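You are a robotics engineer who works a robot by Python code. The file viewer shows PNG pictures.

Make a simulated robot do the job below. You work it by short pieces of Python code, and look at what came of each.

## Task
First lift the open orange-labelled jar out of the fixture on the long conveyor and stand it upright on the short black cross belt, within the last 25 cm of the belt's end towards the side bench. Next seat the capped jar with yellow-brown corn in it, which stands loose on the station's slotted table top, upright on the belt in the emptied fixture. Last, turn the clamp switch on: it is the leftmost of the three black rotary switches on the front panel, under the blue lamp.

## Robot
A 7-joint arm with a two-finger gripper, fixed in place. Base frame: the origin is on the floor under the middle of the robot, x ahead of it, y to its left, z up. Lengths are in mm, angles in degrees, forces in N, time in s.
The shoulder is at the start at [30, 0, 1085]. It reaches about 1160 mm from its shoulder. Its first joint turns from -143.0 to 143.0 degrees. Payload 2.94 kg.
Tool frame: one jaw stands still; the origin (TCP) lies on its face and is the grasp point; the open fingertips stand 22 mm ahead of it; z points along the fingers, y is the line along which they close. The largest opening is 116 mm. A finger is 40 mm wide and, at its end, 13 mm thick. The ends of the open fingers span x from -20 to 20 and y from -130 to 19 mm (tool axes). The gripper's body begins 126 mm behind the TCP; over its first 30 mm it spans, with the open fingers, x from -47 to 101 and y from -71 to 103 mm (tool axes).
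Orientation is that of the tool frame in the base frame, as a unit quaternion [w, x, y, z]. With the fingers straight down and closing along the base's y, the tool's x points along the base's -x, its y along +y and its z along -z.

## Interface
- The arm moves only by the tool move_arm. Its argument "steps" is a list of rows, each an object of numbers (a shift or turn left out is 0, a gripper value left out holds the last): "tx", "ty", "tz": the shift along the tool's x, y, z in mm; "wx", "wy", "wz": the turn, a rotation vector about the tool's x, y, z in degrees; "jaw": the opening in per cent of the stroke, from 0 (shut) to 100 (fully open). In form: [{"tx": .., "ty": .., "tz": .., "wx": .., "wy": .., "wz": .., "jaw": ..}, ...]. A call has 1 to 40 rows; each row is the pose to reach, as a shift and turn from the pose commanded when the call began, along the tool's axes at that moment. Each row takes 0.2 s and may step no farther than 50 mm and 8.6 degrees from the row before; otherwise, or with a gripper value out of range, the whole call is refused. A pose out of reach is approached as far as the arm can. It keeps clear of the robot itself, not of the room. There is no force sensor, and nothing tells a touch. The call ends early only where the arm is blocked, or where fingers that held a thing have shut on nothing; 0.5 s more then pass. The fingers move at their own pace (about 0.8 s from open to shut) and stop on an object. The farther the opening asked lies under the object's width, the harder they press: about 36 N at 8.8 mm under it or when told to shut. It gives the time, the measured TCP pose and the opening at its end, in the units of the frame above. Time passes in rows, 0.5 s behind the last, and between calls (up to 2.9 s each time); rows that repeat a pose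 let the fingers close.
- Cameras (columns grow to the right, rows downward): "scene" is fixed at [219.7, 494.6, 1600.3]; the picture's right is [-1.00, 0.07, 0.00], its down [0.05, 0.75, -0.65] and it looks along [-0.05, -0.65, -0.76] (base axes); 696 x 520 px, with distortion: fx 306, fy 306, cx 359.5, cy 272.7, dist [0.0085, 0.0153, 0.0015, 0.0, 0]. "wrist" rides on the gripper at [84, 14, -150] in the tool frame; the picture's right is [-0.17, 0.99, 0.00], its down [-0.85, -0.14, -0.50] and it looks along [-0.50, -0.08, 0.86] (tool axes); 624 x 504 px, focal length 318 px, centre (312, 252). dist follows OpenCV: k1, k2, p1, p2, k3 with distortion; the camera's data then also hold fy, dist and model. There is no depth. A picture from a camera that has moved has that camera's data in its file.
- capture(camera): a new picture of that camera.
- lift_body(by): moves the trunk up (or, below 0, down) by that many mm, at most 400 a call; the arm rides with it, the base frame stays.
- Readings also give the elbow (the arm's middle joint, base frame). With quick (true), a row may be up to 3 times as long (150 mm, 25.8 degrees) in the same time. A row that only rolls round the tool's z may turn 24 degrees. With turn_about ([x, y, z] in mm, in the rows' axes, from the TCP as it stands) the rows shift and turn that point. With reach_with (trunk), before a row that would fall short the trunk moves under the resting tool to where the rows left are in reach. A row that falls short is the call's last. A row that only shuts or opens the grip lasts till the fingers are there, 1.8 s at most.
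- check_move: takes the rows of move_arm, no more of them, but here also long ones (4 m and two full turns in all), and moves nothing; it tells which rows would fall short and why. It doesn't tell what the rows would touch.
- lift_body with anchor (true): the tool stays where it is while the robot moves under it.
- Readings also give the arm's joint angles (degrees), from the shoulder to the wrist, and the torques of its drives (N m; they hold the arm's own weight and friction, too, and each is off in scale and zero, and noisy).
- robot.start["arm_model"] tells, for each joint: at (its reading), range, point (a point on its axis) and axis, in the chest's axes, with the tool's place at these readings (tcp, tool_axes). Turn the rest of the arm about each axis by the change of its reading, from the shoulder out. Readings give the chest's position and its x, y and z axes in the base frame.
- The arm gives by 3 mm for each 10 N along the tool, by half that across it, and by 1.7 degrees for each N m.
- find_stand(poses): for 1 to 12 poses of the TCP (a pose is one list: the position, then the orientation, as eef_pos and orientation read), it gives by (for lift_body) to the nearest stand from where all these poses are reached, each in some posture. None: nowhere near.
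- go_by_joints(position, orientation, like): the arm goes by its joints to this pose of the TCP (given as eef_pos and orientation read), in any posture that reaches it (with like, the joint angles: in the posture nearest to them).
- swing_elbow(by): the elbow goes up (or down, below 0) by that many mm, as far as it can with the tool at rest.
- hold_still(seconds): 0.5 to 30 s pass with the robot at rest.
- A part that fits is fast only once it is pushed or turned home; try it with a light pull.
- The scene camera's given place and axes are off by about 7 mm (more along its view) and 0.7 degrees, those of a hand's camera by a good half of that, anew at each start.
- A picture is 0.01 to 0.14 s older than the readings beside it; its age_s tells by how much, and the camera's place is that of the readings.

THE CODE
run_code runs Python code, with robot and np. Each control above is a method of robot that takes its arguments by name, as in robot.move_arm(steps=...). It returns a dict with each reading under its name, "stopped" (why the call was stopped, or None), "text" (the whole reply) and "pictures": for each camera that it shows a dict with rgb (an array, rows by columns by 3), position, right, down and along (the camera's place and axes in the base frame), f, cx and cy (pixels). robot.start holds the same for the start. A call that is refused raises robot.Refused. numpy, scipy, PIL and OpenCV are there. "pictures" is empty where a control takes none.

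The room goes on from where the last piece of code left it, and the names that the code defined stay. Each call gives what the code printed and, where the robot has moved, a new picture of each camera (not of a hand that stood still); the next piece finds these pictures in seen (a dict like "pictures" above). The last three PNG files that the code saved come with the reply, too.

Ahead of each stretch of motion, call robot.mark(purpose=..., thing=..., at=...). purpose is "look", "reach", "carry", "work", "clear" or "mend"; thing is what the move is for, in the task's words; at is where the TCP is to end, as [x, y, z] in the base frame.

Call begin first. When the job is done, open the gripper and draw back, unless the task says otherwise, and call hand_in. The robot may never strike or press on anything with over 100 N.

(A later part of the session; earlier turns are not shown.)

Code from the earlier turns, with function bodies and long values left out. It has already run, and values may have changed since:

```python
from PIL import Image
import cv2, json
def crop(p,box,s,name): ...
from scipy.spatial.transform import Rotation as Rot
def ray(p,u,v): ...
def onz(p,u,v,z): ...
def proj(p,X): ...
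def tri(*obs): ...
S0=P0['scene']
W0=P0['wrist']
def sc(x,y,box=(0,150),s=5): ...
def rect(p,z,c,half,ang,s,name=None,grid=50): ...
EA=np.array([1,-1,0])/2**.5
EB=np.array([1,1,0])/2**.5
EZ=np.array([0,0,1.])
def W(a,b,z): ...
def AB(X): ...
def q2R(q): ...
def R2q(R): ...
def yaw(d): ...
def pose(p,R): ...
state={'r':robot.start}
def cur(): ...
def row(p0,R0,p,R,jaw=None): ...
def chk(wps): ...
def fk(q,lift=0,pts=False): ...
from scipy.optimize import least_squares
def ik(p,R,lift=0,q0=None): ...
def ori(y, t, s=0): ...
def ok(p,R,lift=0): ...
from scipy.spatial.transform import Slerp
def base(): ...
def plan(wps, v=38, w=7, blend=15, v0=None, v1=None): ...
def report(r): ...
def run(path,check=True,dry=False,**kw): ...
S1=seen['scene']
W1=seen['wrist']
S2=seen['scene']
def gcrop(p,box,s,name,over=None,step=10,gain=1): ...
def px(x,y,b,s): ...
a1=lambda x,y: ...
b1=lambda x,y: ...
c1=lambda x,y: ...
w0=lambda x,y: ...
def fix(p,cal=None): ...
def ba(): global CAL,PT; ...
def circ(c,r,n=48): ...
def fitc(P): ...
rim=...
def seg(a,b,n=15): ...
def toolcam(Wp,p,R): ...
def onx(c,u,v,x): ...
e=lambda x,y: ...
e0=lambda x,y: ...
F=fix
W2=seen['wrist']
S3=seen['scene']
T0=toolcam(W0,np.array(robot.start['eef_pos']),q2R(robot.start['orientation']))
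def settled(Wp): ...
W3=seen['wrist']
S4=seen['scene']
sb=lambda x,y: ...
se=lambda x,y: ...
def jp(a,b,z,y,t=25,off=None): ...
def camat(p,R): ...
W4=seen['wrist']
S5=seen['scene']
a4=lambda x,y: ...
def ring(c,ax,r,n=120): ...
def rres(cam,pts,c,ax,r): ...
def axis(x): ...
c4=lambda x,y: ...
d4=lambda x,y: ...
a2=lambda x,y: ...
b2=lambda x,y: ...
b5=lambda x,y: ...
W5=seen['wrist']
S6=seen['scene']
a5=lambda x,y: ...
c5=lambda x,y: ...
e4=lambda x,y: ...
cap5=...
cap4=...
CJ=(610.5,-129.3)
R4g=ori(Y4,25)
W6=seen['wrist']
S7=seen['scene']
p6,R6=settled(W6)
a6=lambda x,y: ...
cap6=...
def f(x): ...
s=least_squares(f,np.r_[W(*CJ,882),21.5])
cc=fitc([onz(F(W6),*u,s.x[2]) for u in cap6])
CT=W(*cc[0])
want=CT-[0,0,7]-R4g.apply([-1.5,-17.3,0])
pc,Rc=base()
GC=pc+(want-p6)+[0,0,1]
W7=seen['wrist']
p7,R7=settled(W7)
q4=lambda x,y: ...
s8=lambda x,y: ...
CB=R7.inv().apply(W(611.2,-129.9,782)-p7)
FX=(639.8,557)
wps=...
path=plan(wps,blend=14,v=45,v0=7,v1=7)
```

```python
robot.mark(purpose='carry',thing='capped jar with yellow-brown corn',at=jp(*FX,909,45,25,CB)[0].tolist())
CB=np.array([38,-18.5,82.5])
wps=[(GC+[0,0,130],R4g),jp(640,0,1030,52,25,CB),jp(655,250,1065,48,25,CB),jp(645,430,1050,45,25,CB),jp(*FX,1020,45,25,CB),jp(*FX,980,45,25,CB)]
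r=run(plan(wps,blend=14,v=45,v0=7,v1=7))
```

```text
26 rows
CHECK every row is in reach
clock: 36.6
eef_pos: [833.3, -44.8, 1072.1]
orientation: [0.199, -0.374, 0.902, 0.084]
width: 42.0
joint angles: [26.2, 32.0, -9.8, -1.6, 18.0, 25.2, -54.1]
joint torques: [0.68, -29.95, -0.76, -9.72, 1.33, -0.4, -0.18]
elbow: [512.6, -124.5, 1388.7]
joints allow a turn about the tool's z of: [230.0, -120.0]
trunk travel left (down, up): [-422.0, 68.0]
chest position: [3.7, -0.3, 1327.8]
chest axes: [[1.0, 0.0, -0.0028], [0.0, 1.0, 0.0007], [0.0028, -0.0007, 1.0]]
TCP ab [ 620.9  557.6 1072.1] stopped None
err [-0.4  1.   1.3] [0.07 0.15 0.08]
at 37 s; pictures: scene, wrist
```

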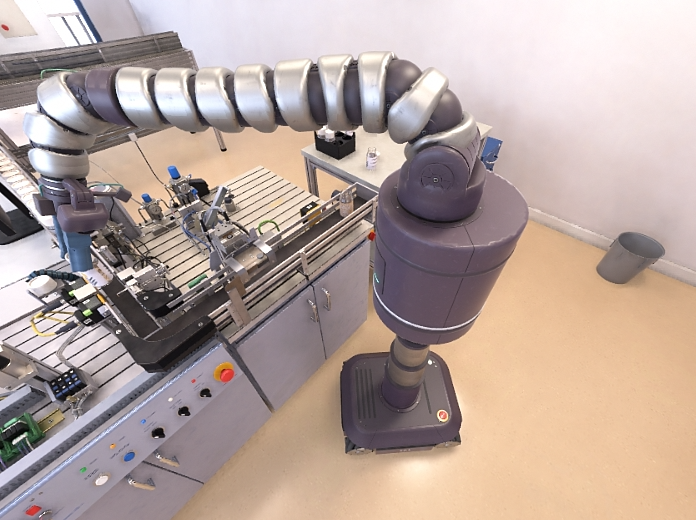

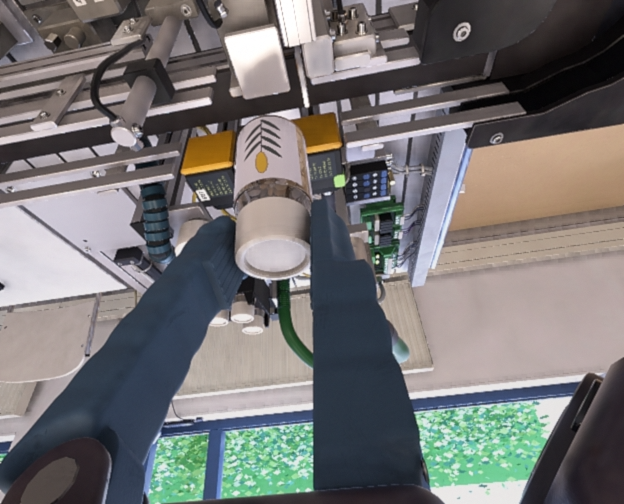

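```python
W8=seen['wrist'];S8=seen['scene'];p8,R8=settled(W8);print(AB(p8))
a7=lambda x,y:px(x,y,(200,100),6)
cap7=[a7(*x) for x in [(208,940),(240,885),(330,830),(450,812),(560,828),(640,875),(640,1020),(560,1063),(450,1078),(330,1062),(240,1010)]]
capb7=[a7(*x) for x in [(235,680),(300,615),(380,585),(450,578),(530,588),(600,620),(650,670)]]
lab7=[a7(*x) for x in [(245,182),(290,135),(350,107),(420,98),(490,106),(550,130),(600,175)]]
labt7=[a7(*x) for x in [(215,580),(270,518),(350,480),(440,467),(520,478),(590,510),(650,565)]]
TCF=F(T0)
def f(x):
    c=x[:3];ax=axis(x)
    return np.r_[rres(TCF,cap7,c,ax,21),rres(TCF,capb7,c+ax*x[5],ax,21.5),rres(TCF,labt7,c+ax*x[6],ax,23.2),rres(TCF,lab7,c+ax*x[7],ax,23.2),(x[3]+25)*1]
s=least_squares(f,[0,-18,-7,-25,0,24,38,93]);print(s.x.round(1),s.fun.round(1));c2=s.x[:3];ax2=axis(s.x)
print('top',AB(p8+R8.apply(c2)),'bottom',AB(p8+R8.apply(c2+ax2*98)))
rim2=[a2(*x) for x in [(353,950),(385,895),(460,855),(560,840),(660,853),(740,897),(770,955),(735,1015),(660,1052),(570,1066),(470,1052),(385,1010)]]
a3=lambda x,y:px(x,y,(170,130),6)
rim3=[a3(*x) for x in [(398,935),(440,875),(520,840),(630,826),(730,840),(810,880),(843,930),(800,992),(720,1028),(620,1040),(520,1027),(435,990)]]
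def f(x): return np.r_[rres(F(W1),rim,x[:3],EZ,x[3]),rres(F(W2),rim2,x[:3],EZ,x[3]),rres(F(W3),rim3,x[:3],EZ,x[3]),(proj(F(S2),x[:3])-b1(462,335))*3]
s=least_squares(f,np.r_[W(640,557,998),18.3]);print('open jar was',AB(s.x[:3]),s.x[3]);OJ=s.x[:3]
for w_,r_ in((W1,rim),(W2,rim2),(W3,rim3)):print(fitc([onz(F(w_),*u,OJ[2]) for u in r_]))
ovj=[(p8+R8.apply(ring(c2+ax2*h,ax2,r_,40)),col) for h,r_,col in [(0,21,'red'),(98,23.2,'lime')]]+[(circ([OJ[0],OJ[1],z],23.2),col) for z,col in((960,'cyan'),(908,'yellow'))]+[(np.array([PT[k] for k in('blkA','blkB','blkC','led1')]),'red')]
gcrop(F(W8),(180,10,360,200),6,'a.png',ovj,gain=1.3);gcrop(F(S8),(55,240,145,315),13,'b.png',ovj,gain=1.2)
```

```text
[ 621.4  556.8 1071.3]
[ -4.2 -18.1  -5.8 -25.2  -0.8  25.9  38.3  98.2] [ 0.2 -0.   0.3  0.2 -0.1 -0.8  0.1  0.4 -0.1 -0.3 -0.4 -0.5 -0.3 -0.1
  0.1  0.3  0.1  0.1  0.2 -0.  -0.   0.1  0.1 -0.2 -0.1  0.7  0.3 -0.1
 -0.5 -0.3  0.2  0.4 -0.2]
top [ 639.5  558.2 1078.3] bottom [640.9 558.  980.3]
open jar was [639.4 556.4 999.4] 18.469899476302988
(array([639.4, 556.8, 999.4]), np.float64(36.4), np.float64(0.39))
(array([639.6, 556.6, 999.4]), np.float64(37.1), np.float64(0.24))
(array([639.4, 556.2, 999.4]), np.float64(37.3), np.float64(0.18))
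at 37 s; pictures: a.png, b.png
```

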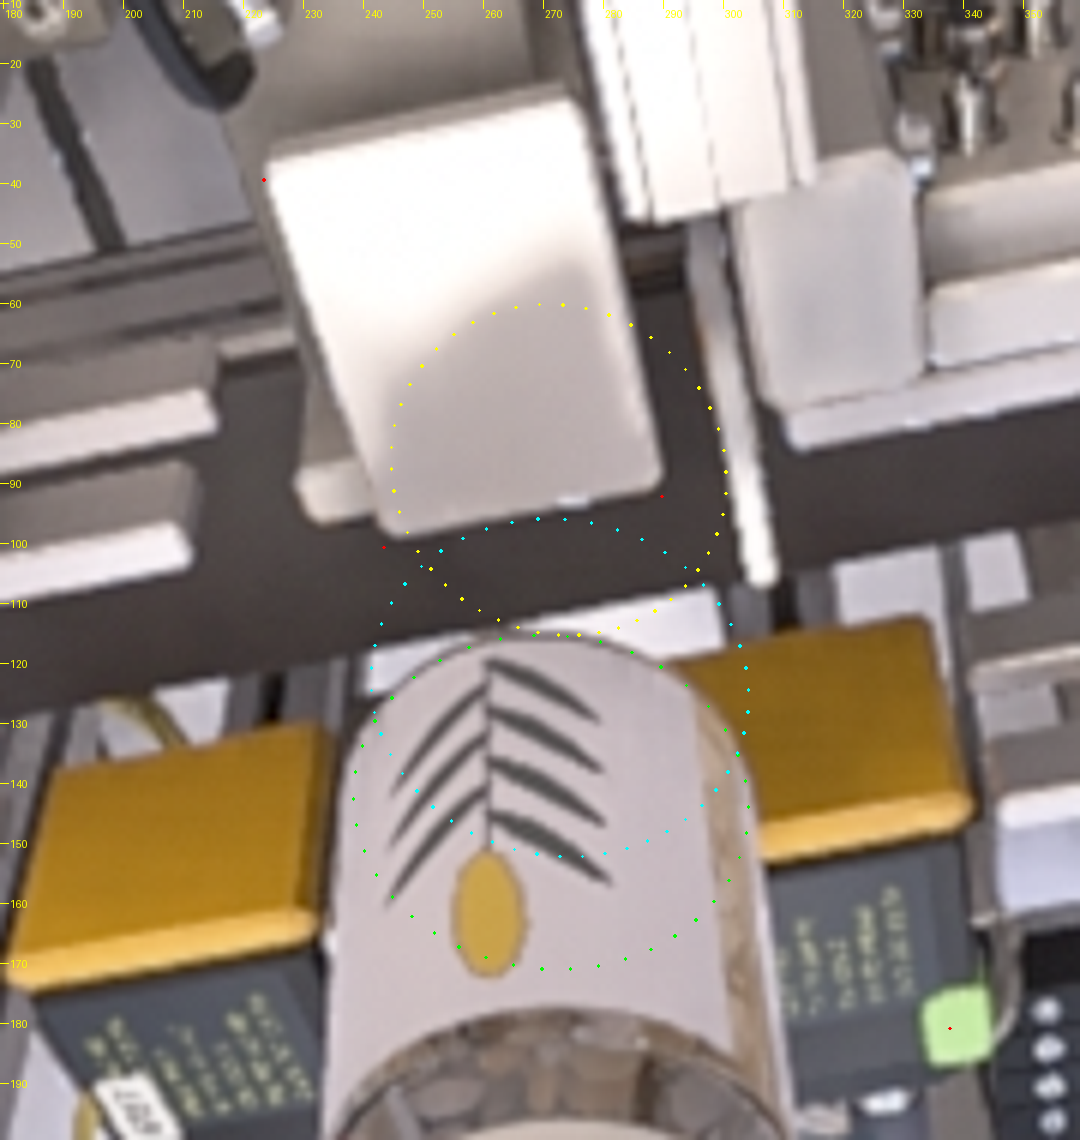

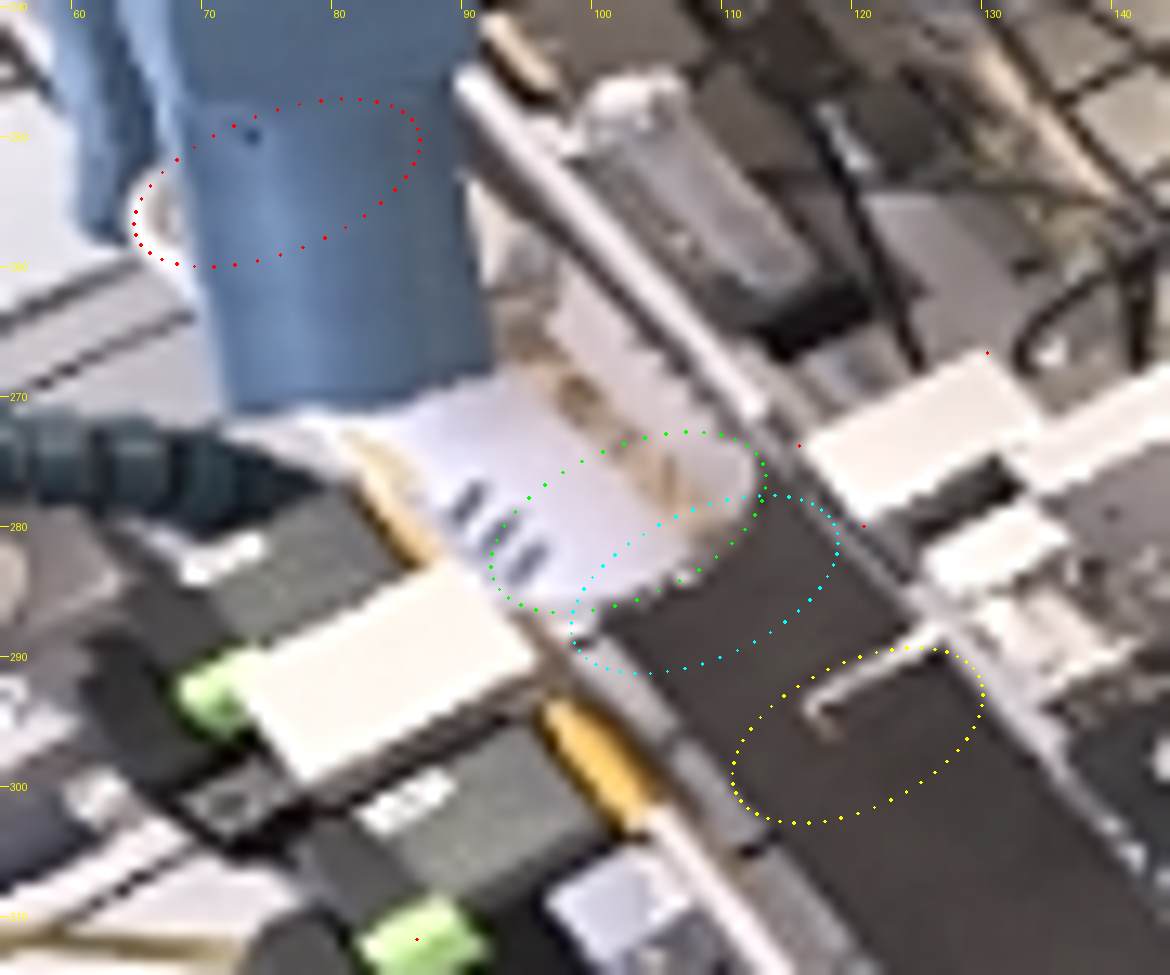

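```python
pc,Rc=base();dd=W(-0.5,-1.8,0)
r=run(plan([(pc+dd+[0,0,-6],Rc),(pc+dd+[0,0,-40],Rc)],v=9,blend=2,v0=4,v1=6))
```

```text
6 rows
CHECK every row is in reach
clock: 38.3
eef_pos: [831.6, -46.2, 1031.9]
orientation: [0.199, -0.374, 0.902, 0.083]
width: 42.0
joint angles: [22.0, 32.2, -6.8, -0.2, 19.6, 23.3, -58.0]
joint torques: [0.76, -30.47, -0.93, -10.38, 1.26, -0.45, -0.19]
elbow: [516.6, -120.1, 1368.4]
joints allow a turn about the tool's z of: [230.0, -120.0]
trunk travel left (down, up): [-422.0, 68.0]
chest position: [3.5, -1.3, 1323.2]
chest axes: [[1.0, -0.0001, -0.0028], [0.0001, 1.0, 0.0007], [0.0028, -0.0007, 1.0]]
TCP ab [ 620.7  555.4 1031.9] stopped None
err [-0.1  0.6  1.1] [-0.03  0.1   0.05]
at 38 s; pictures: scene, wrist
```

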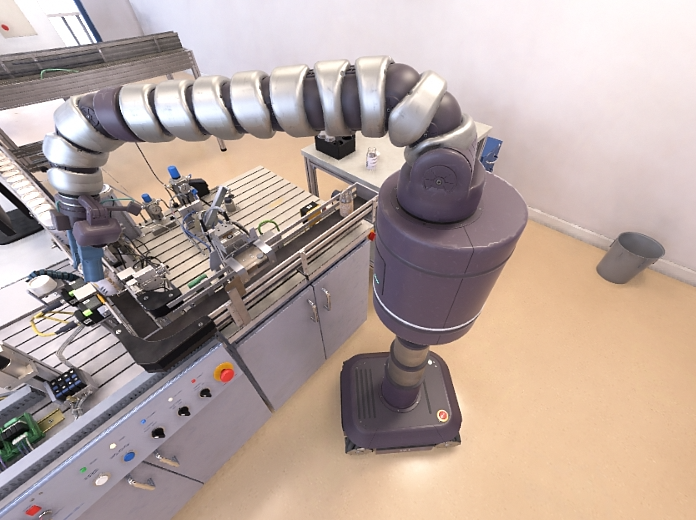

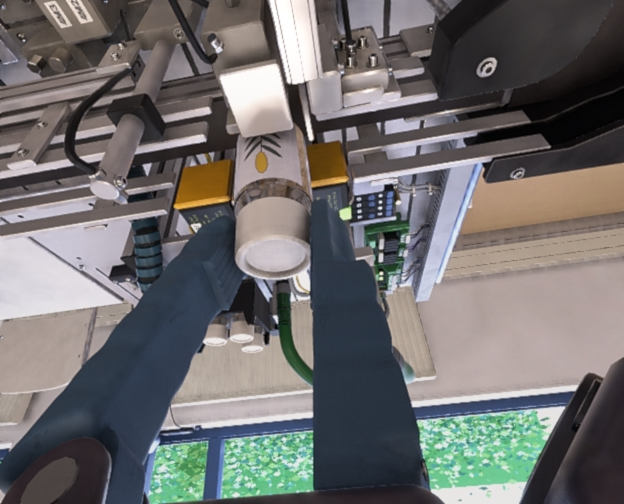

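```python
pc,Rc=base()
r=run(plan([(pc+W(-.3,0,-31),Rc)],v=10,v0=6,v1=3))
```

```text
5 rows
CHECK every row is in reach
clock: 39.6
eef_pos: [831.6, -46.2, 1002.6]
orientation: [0.197, -0.374, 0.902, 0.084]
width: 42.0
joint angles: [16.9, 33.7, -3.4, -1.0, 20.3, 23.3, -60.3]
joint torques: [1.22, -24.69, -0.21, -5.69, 0.78, -1.04, -0.24]
elbow: [520.5, -110.6, 1340.2]
joints allow a turn about the tool's z of: [230.0, -110.0]
trunk travel left (down, up): [-422.0, 68.0]
chest position: [3.3, -0.8, 1327.9]
chest axes: [[1.0, -0.0002, -0.0026], [0.0002, 1.0, 0.0005], [0.0026, -0.0005, 1.0]]
TCP ab [ 620.7  555.4 1002.6] stopped None
err [0.2 0.6 2.8] [-0.01  0.35  0.09]
at 40 s; pictures: scene, wrist
```

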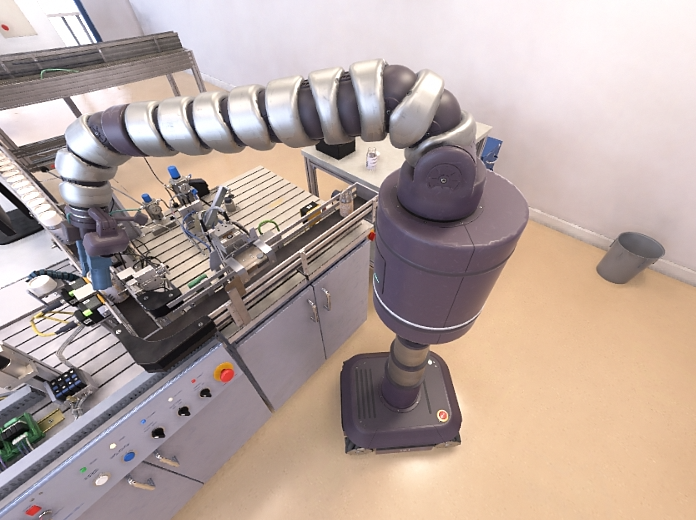

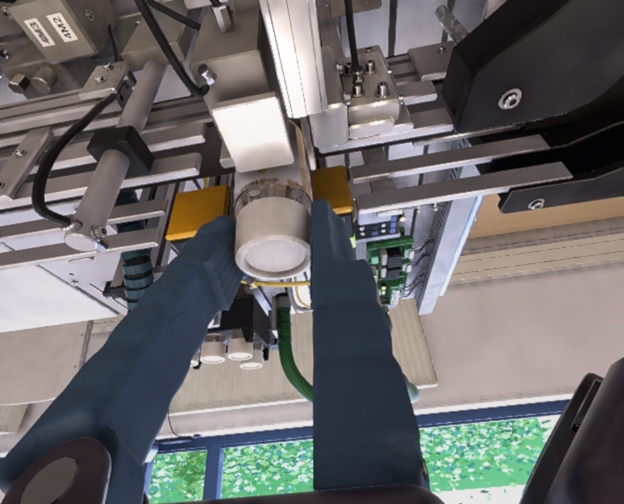

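```python
S9=seen['scene'];W9=seen['wrist']
SA=dict(S0);SA['rgb']=np.mean([x['rgb'].astype(float) for x in (S0,S1,S2,S3,S4,S5,S6,S7,S8,S9)],0).astype(np.uint8)
gcrop(SA,(115,385,225,470),12,'a.png',gain=1.5)
def rectp(p,c,ex,ey,w,h,s,name,gain=1):
    gx=(np.arange(int(w*s))-w*s/2)/s;gy=(np.arange(int(h*s))-h*s/2)/s
    X=c+gx[None,:,None]*ex-gy[:,None,None]*ey
    uv=proj(p,X.reshape(-1,3)).reshape(len(gy),len(gx),2).astype(np.float32)
    im=cv2.remap(p['rgb'],uv[...,0],uv[...,1],cv2.INTER_CUBIC);Image.fromarray((255*(im/255.)**(1/gain)).astype(np.uint8)).save(name)
for n,s_,w_ in [('bottom corner',(1220,168),(627,58)),('estop ring',(1118,158),(668,200)),('top corner',(1110,22),(645,335))]:
    X,er=tri((F(S0),*sc(*s_,(0,340))),(F(W4),*d4(*w_)));print(n,AB(X),er)
tl=np.radians(15);PU=EA*np.sin(tl)+EZ*np.cos(tl);PN=-EA*np.cos(tl)+EZ*np.sin(tl)
rectp(F(SA),W(364,680,725),-EB,PU,280,140,5,'b.png',1.4)
gcrop(F(W4),(490,185,570,300),10,'c.png',gain=1.8)
```

```text
bottom corner [340.  450.4 656.2] [3.0, 3.0]
estop ring [358.4 489.3 710. ] [0.7, 0.7]
top corner [385.6 448.2 788.6] [1.3, 1.3]
at 40 s; pictures: a.png, b.png, c.png
```

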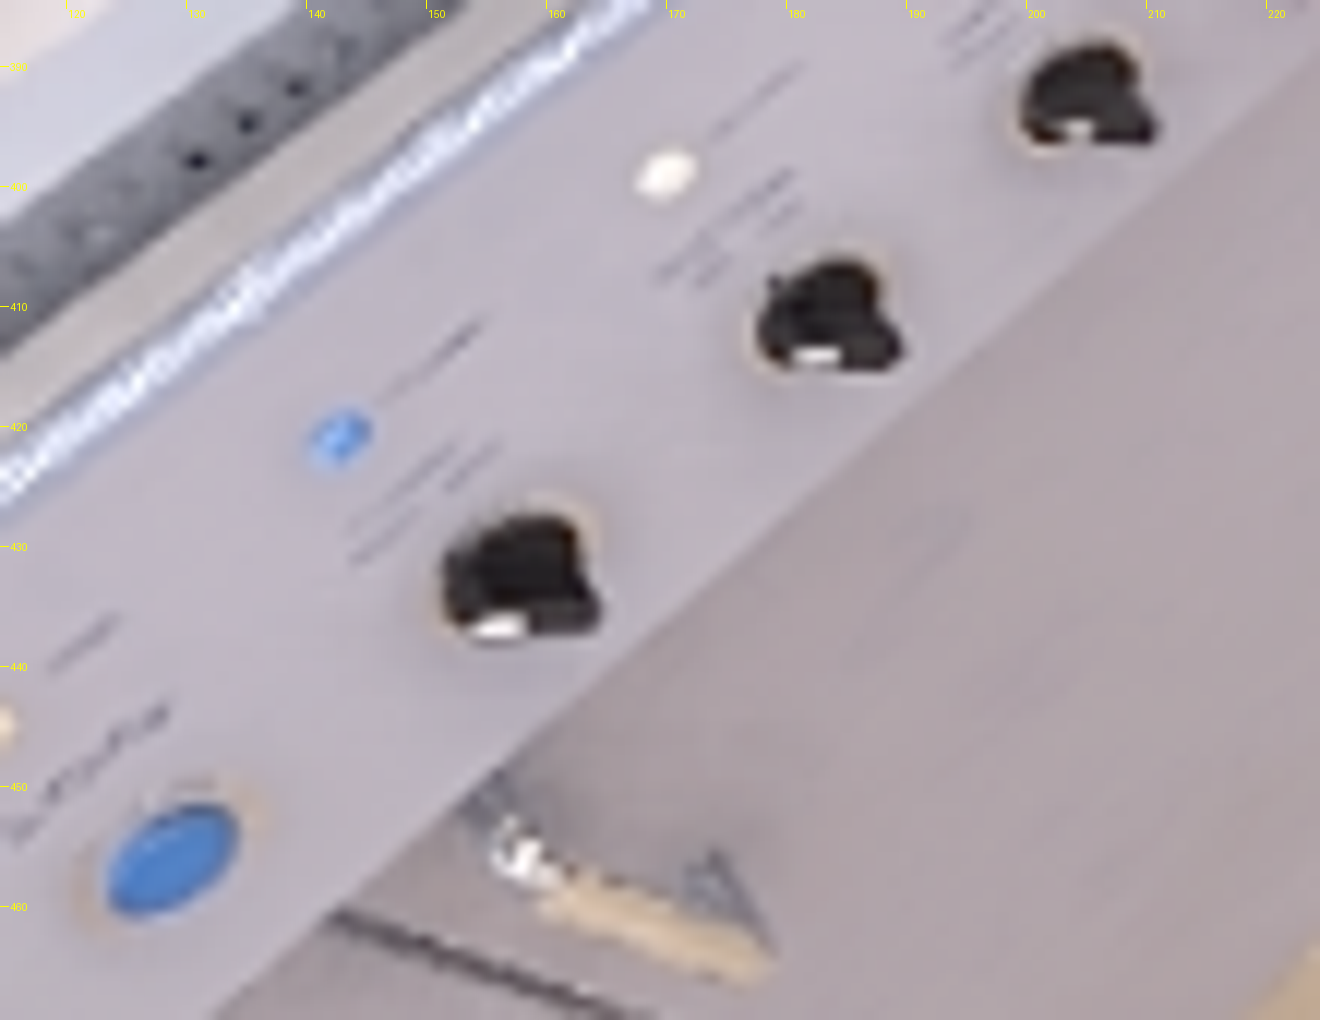

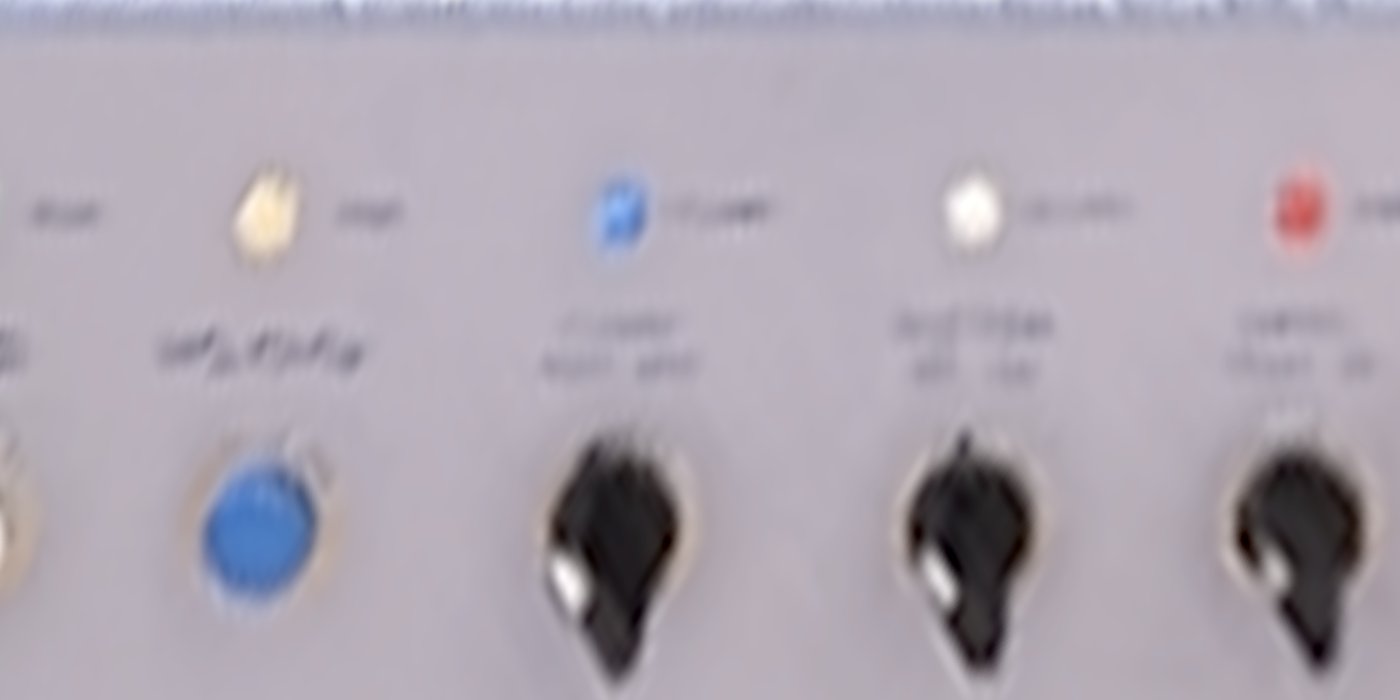

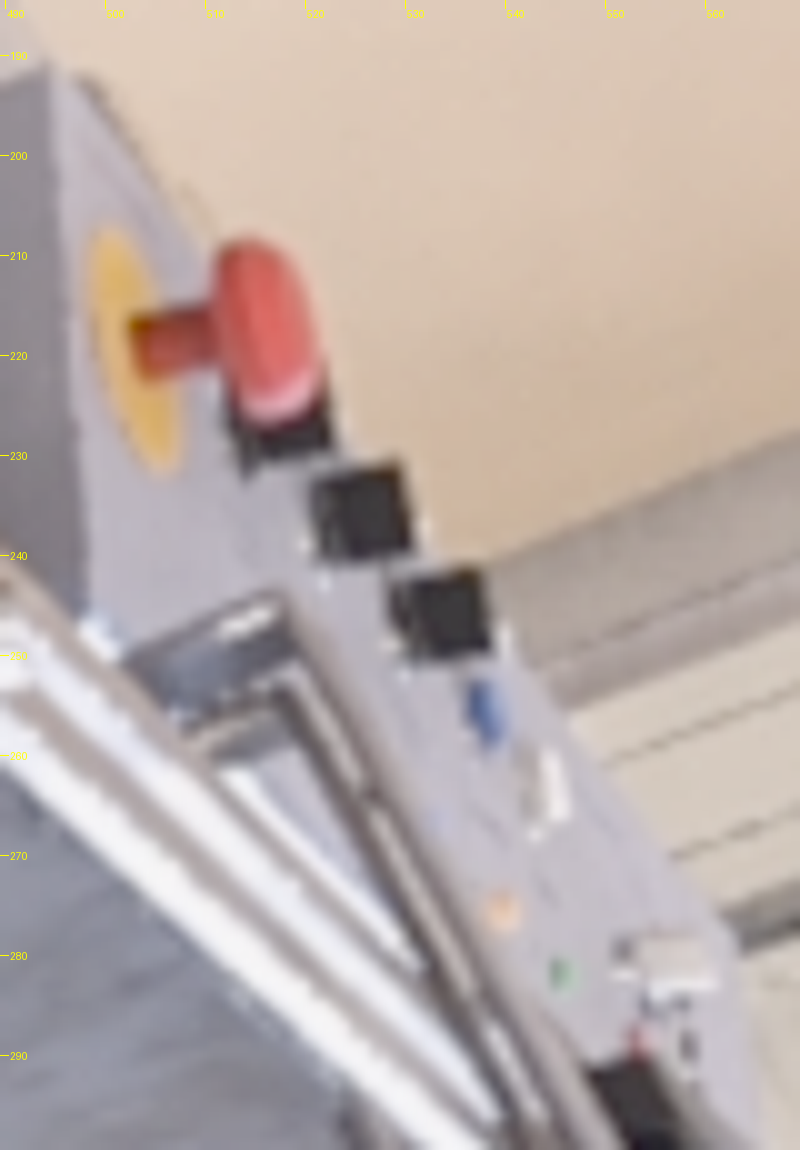

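```python
for w_,uv in ((116,(90,249)),(71.5,(175,224.5)),(66.4,(183,222)),(45,(218,215.7)),(42,(223.5,215))):
    print(w_,[onx(T0,*uv,x) for x in (12,17)])
print('pivot',[onx(T0,48,485,x) for x in (20,25,30,35)])
print('fixed tip',[onx(T0,318,199,x) for x in (12,17)])
gcrop(W9,(150,190,350,330),6,'a.png',gain=2.2)
rectp(F(S7),p6+R6.apply([-17,-20,-60]),R6.apply([0,1,0]),R6.apply([0,0,-1]),240,220,5,'b.png',1.3)
p0,R0=settled(W0)
rectp(F(S0),p0+R0.apply([17,-20,-60]),R0.apply([0,1,0]),R0.apply([0,0,-1]),280,220,5,'c.png',1.3)
```

```text
116 [array([  12. , -132.1,   16.5]), array([  17. , -121.8,    4.8])]
71.5 [array([ 12. , -85.3,  34.3]), array([ 17. , -78.2,  21.3])]
66.4 [array([ 12. , -80.8,  36.5]), array([ 17. , -74. ,  23.3])]
45 [array([ 12. , -57.7,  37.7]), array([ 17. , -52.6,  24.5])]
42 [array([ 12. , -54. ,  37.4]), array([ 17. , -49.1,  24.2])]
pivot [array([  20. ,  -49.5, -118. ]), array([  25. ,  -44.4, -120.5]), array([  30. ,  -39.3, -123.1]), array([  35. ,  -34.2, -125.6])]
fixed tip [array([12. ,  7. , 38.8]), array([17. ,  7.6, 25.5])]
at 40 s; pictures: a.png, b.png, c.png
```

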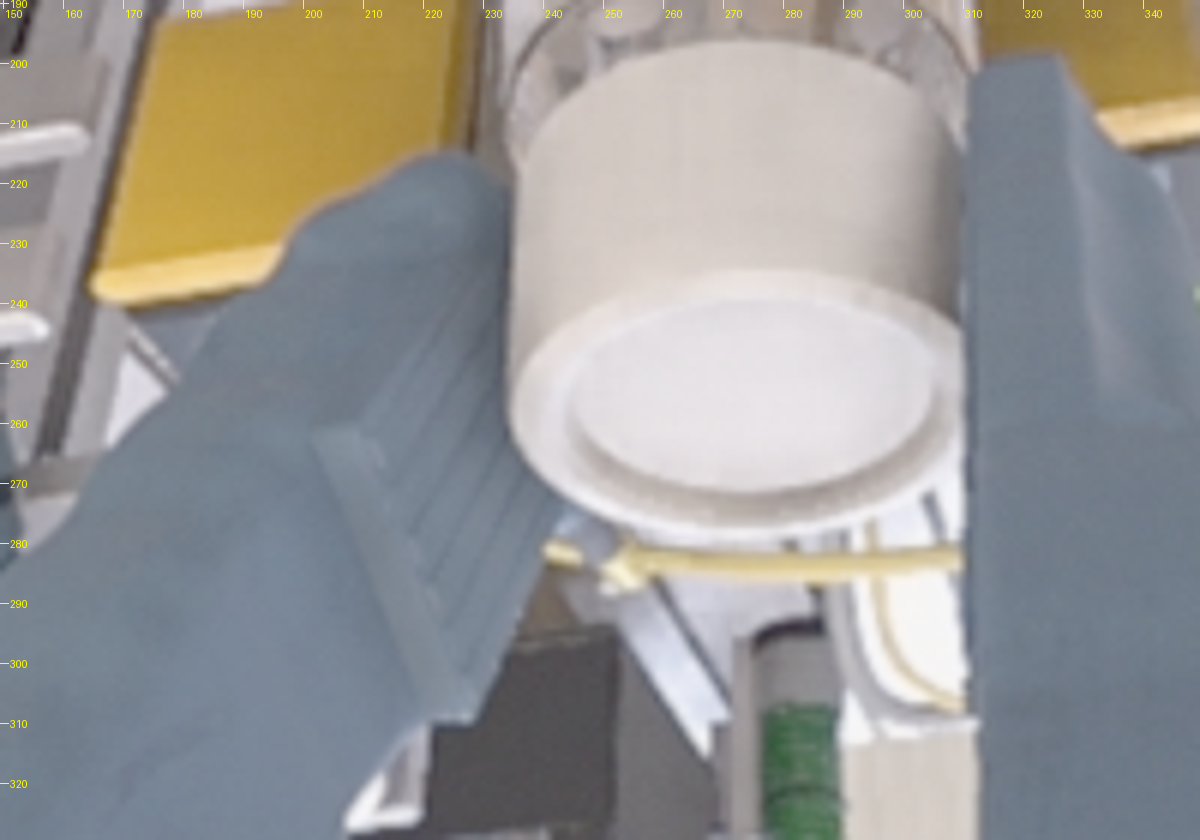

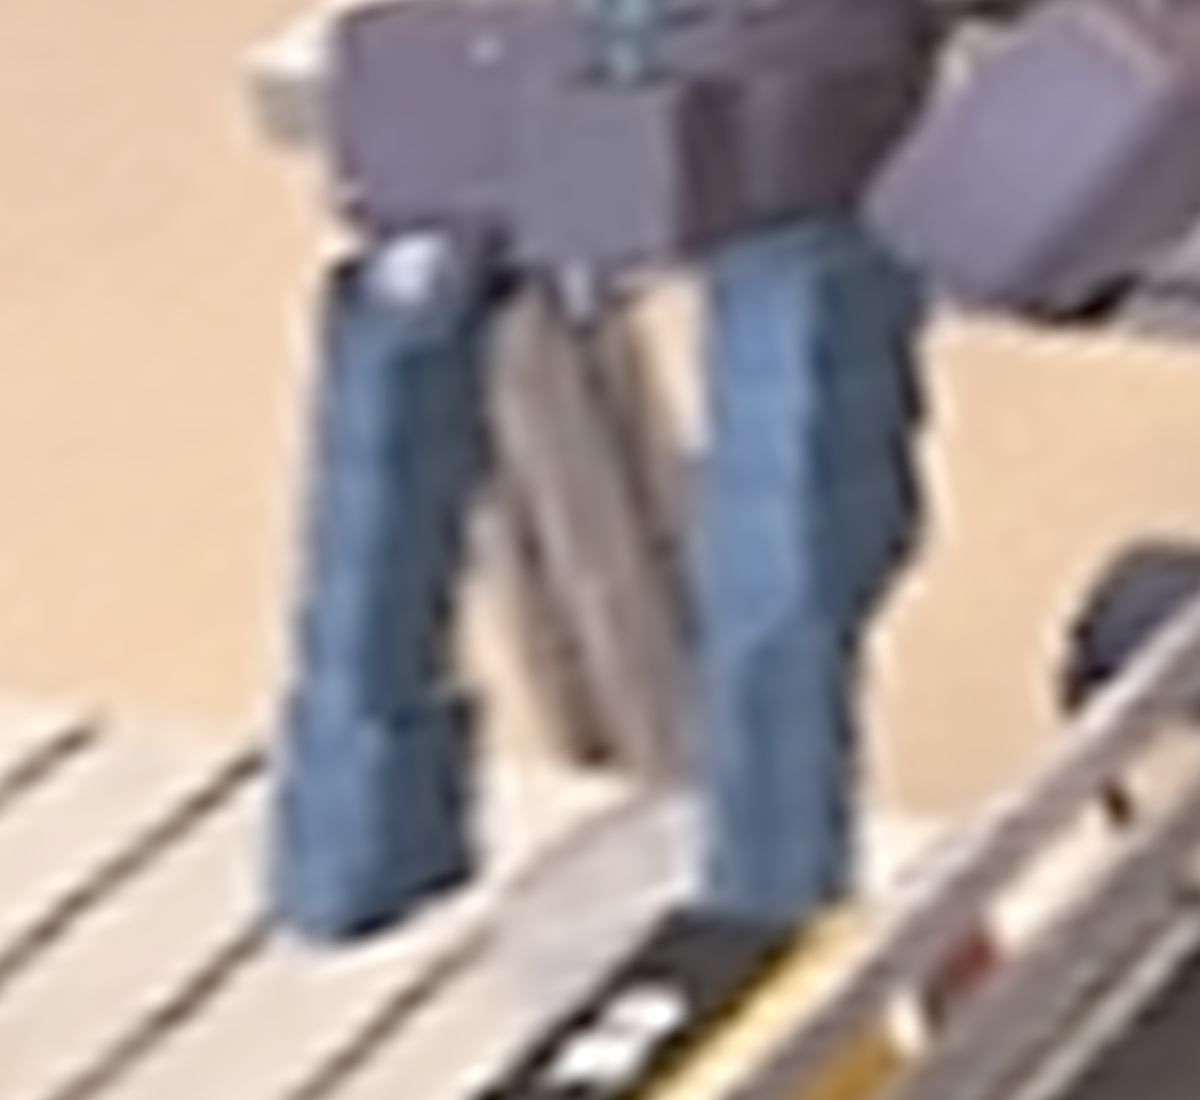

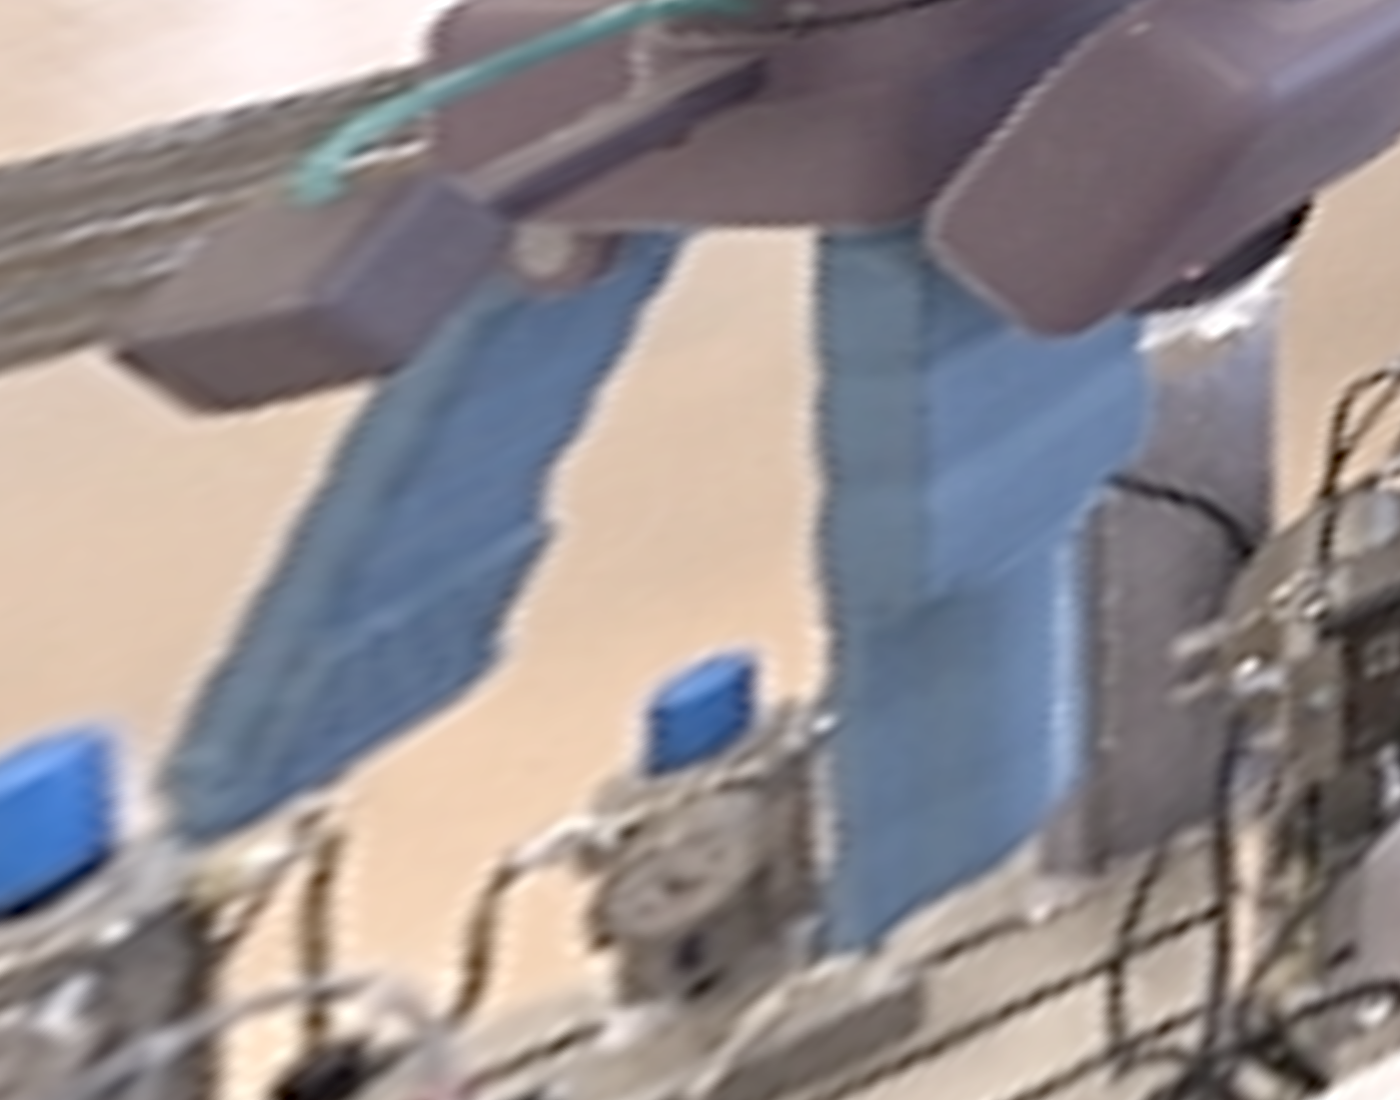

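```python
tl=np.radians(19.5);PU=EA*np.sin(tl)+EZ*np.cos(tl);PN=-EA*np.cos(tl)+EZ*np.sin(tl)
KB=W(354,696,699)
def sw(d,roll,gap=4,t=70.5):
    R=ori(-45,t)*Rot.from_euler('z',roll,degrees=True);return KB+PN*d+R.apply([0,gap,0]),R
for l in (-300,-340,-370,-400,-420):
    print(l,[[ok(*sw(d,ro),l) for d in (35,70,110)] for ro in (-27,30,60)])
for l in (-200,-250): print(ik(*sw(35,-27),l,[-40,25,5,10,40,20,20]),ik(*sw(110,-27),l,[-40,25,5,10,40,20,20]))
```

```text
-300 [[0, 1, 1], [0, 1, 1], [0, 1, 1]]
-340 [[1, 1, 1], [1, 1, 1], [1, 1, 1]]
-370 [[1, 1, 1], [1, 1, 1], [1, 1, 1]]
-400 [[1, 1, 1], [1, 1, 1], [1, 1, 1]]
-420 [[1, 1, 1], [1, 1, 1], [1, 1, 1]]
(array([-41. ,  35.3,  -5. ,   0.4, -71.6,  27.8,  81.2]), 51.8) (array([-47.3,  34.7,  -4.9,   0.2, -69.7,  30.3,  81.1]), 42.2)
(array([-41.1,  34. ,  -5. ,   0.3, -71.2,  28.9,  77.6]), 36.7) (array([-47.2,  33.3,  -5. ,   0.2, -69.7,  31.4,  77.5]), 28.5)
at 40 s; pictures: scene, wrist
```

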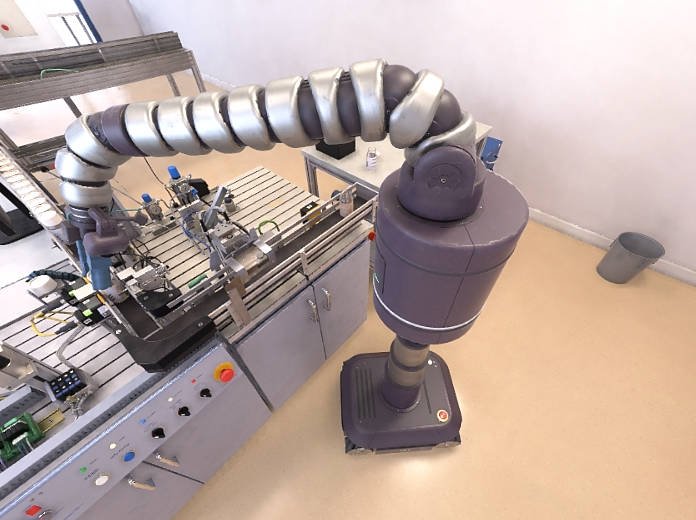

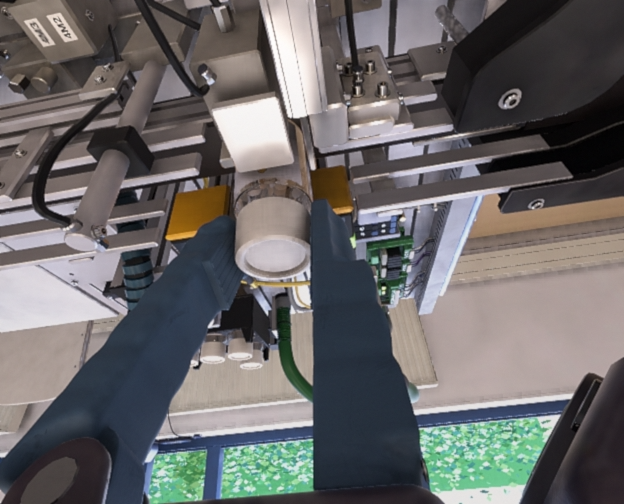

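```python
pc,Rc=base();side=Rc.apply([0,6,0]);UP=np.array([0,0,380.])
up=lambda x:(x[0]+UP,x[1])
sv=dict(state);state['cmd']=(pc+side+[0,0,70],Rc);state['jaw']=54
Rm=Slerp([0,1],Rot.concatenate([Rc,sw(110,-27)[1]]))(.55)
wps=[(W(400,585,1110),Rm,38),(*up(sw(110,-27,10)),24)]
p2=plan(wps,blend=30,v=45,w=8,v0=15,v1=12);state.update(sv)
for x in p2:print(AB(x[0]),AB(x[0]+x[1].apply([101,14,-150])),AB(x[0]+x[1].apply([47,103,-126])))
run([(pc+side+[0,0,70],Rc,54)]+p2+[(*up(sw(d,ro)),20) for d,ro in ((70,-27),(30,-27),(30,20),(30,70),(100,70))],dry=True)
```

```text
[ 606.4  555.9 1071.3] [ 587.1  400.8 1163.3] [ 499.5  461.9 1163.2]
[ 587.   558.7 1075. ] [ 555.   403.6 1163.4] [ 471.1  469.7 1160.7]
[ 556.2  563.  1080.8] [ 504.5  409.6 1162.5] [ 427.2  483.1 1156.1]
[ 520.5  568.  1087.4] [ 446.9  419.  1160. ] [ 378.4  500.3 1150.1]
[ 484.8  573.1 1094.1] [ 390.7  430.8 1155.9] [ 332.   519.2 1143.6]
[ 449.1  578.2 1100.8] [ 336.3  445.2 1150.6] [ 288.1  539.6 1136.7]
[ 414.   585.6 1106.7] [ 284.5  464.1 1143.4] [ 247.6  563.4 1129. ]
[ 381.2  601.6 1109.7] [ 237.2  493.6 1132.5] [ 212.1  596.5 1118.6]
[ 350.1  624.6 1110.5] [ 194.4  531.9 1118.6] [ 181.2  637.2 1106.2]
[ 319.3  649.  1110.8] [ 154.7  573.1 1104. ] [ 153.5  679.4 1094.1]
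[ 290.3  672.  1111. ] [ 120.   613.1 1090.2] [ 129.9  719.3 1083.5]
[ 268.6  689.2 1111.3] [  95.9  643.5 1079.9] [ 113.9  748.7 1076.1]
[ 254.8  700.2 1111.4] [  81.3  663.  1073.4] [ 104.4  767.3 1071.8]
[ 248.8  704.9 1111.4] [  75.2  671.5 1070.7] [ 100.4  775.3 1069.9]
20 rows
CHECK every row is in reach
at 40 s; pictures: scene, wrist
```

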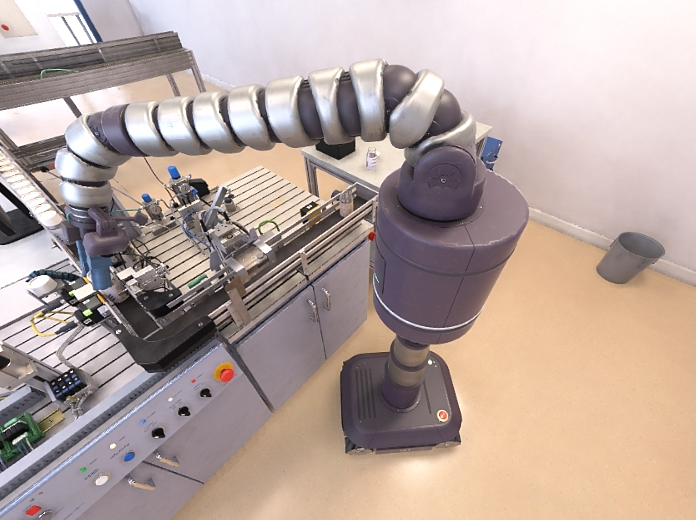

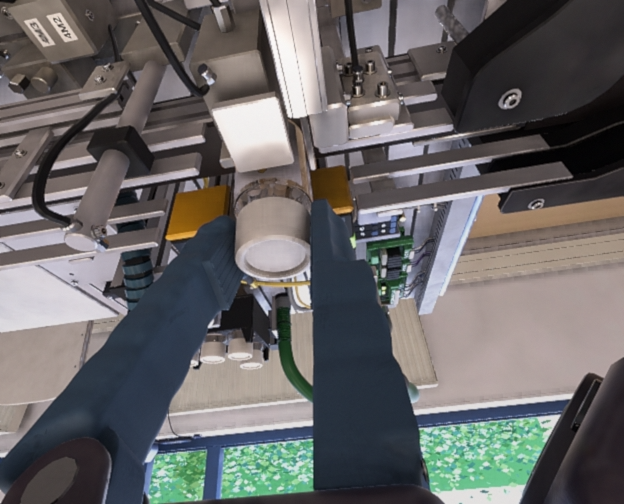

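```python
robot.mark(purpose='clear',thing='capped jar with yellow-brown corn',at=(pc+side+[0,0,70]).tolist())
state['jaw']=52
r=run([(pc,Rc,52)]+plan([(pc+side+[0,0,8],Rc,52),(pc+side+[0,0,70],Rc,52)],blend=3,v0=8,v1=20))
W10=robot.capture(camera='wrist')['pictures']['wrist'];S10=robot.capture(camera='scene')['pictures']['scene']
ovs=[(circ([OJ[0],OJ[1],z],r_),col) for z,r_,col in((1009,21,'red'),(909,23.2,'lime'))]
gcrop(F(W10),(180,10,360,200),5,'a.png',ovs,gain=1.1);gcrop(F(S10),(55,240,145,315),12,'b.png',ovs,gain=1.1)
```

```text
6 rows
CHECK every row is in reach
clock: 41.8
eef_pos: [826.4, -40.7, 1070.0]
orientation: [0.199, -0.373, 0.902, 0.083]
width: 60.3
joint angles: [18.9, 29.4, -5.0, 2.7, 22.1, 22.4, -60.1]
joint torques: [-0.6, -27.24, 0.65, -3.68, 0.99, -0.49, -0.13]
elbow: [518.6, -111.4, 1420.0]
joints allow a turn about the tool's z of: [230.0, -120.0]
trunk travel left (down, up): [-422.0, 68.0]
chest position: [3.3, -0.8, 1327.9]
chest axes: [[1.0, 0.0, -0.0027], [0.0, 1.0, 0.0006], [0.0027, -0.0006, 1.0]]
TCP ab [ 613.1  555.6 1070. ] stopped None
err [-1.4  0.8  0.2] [-0.01  0.11 -0.05]
at 42 s; pictures: scene, wrist, a.png, b.png
```

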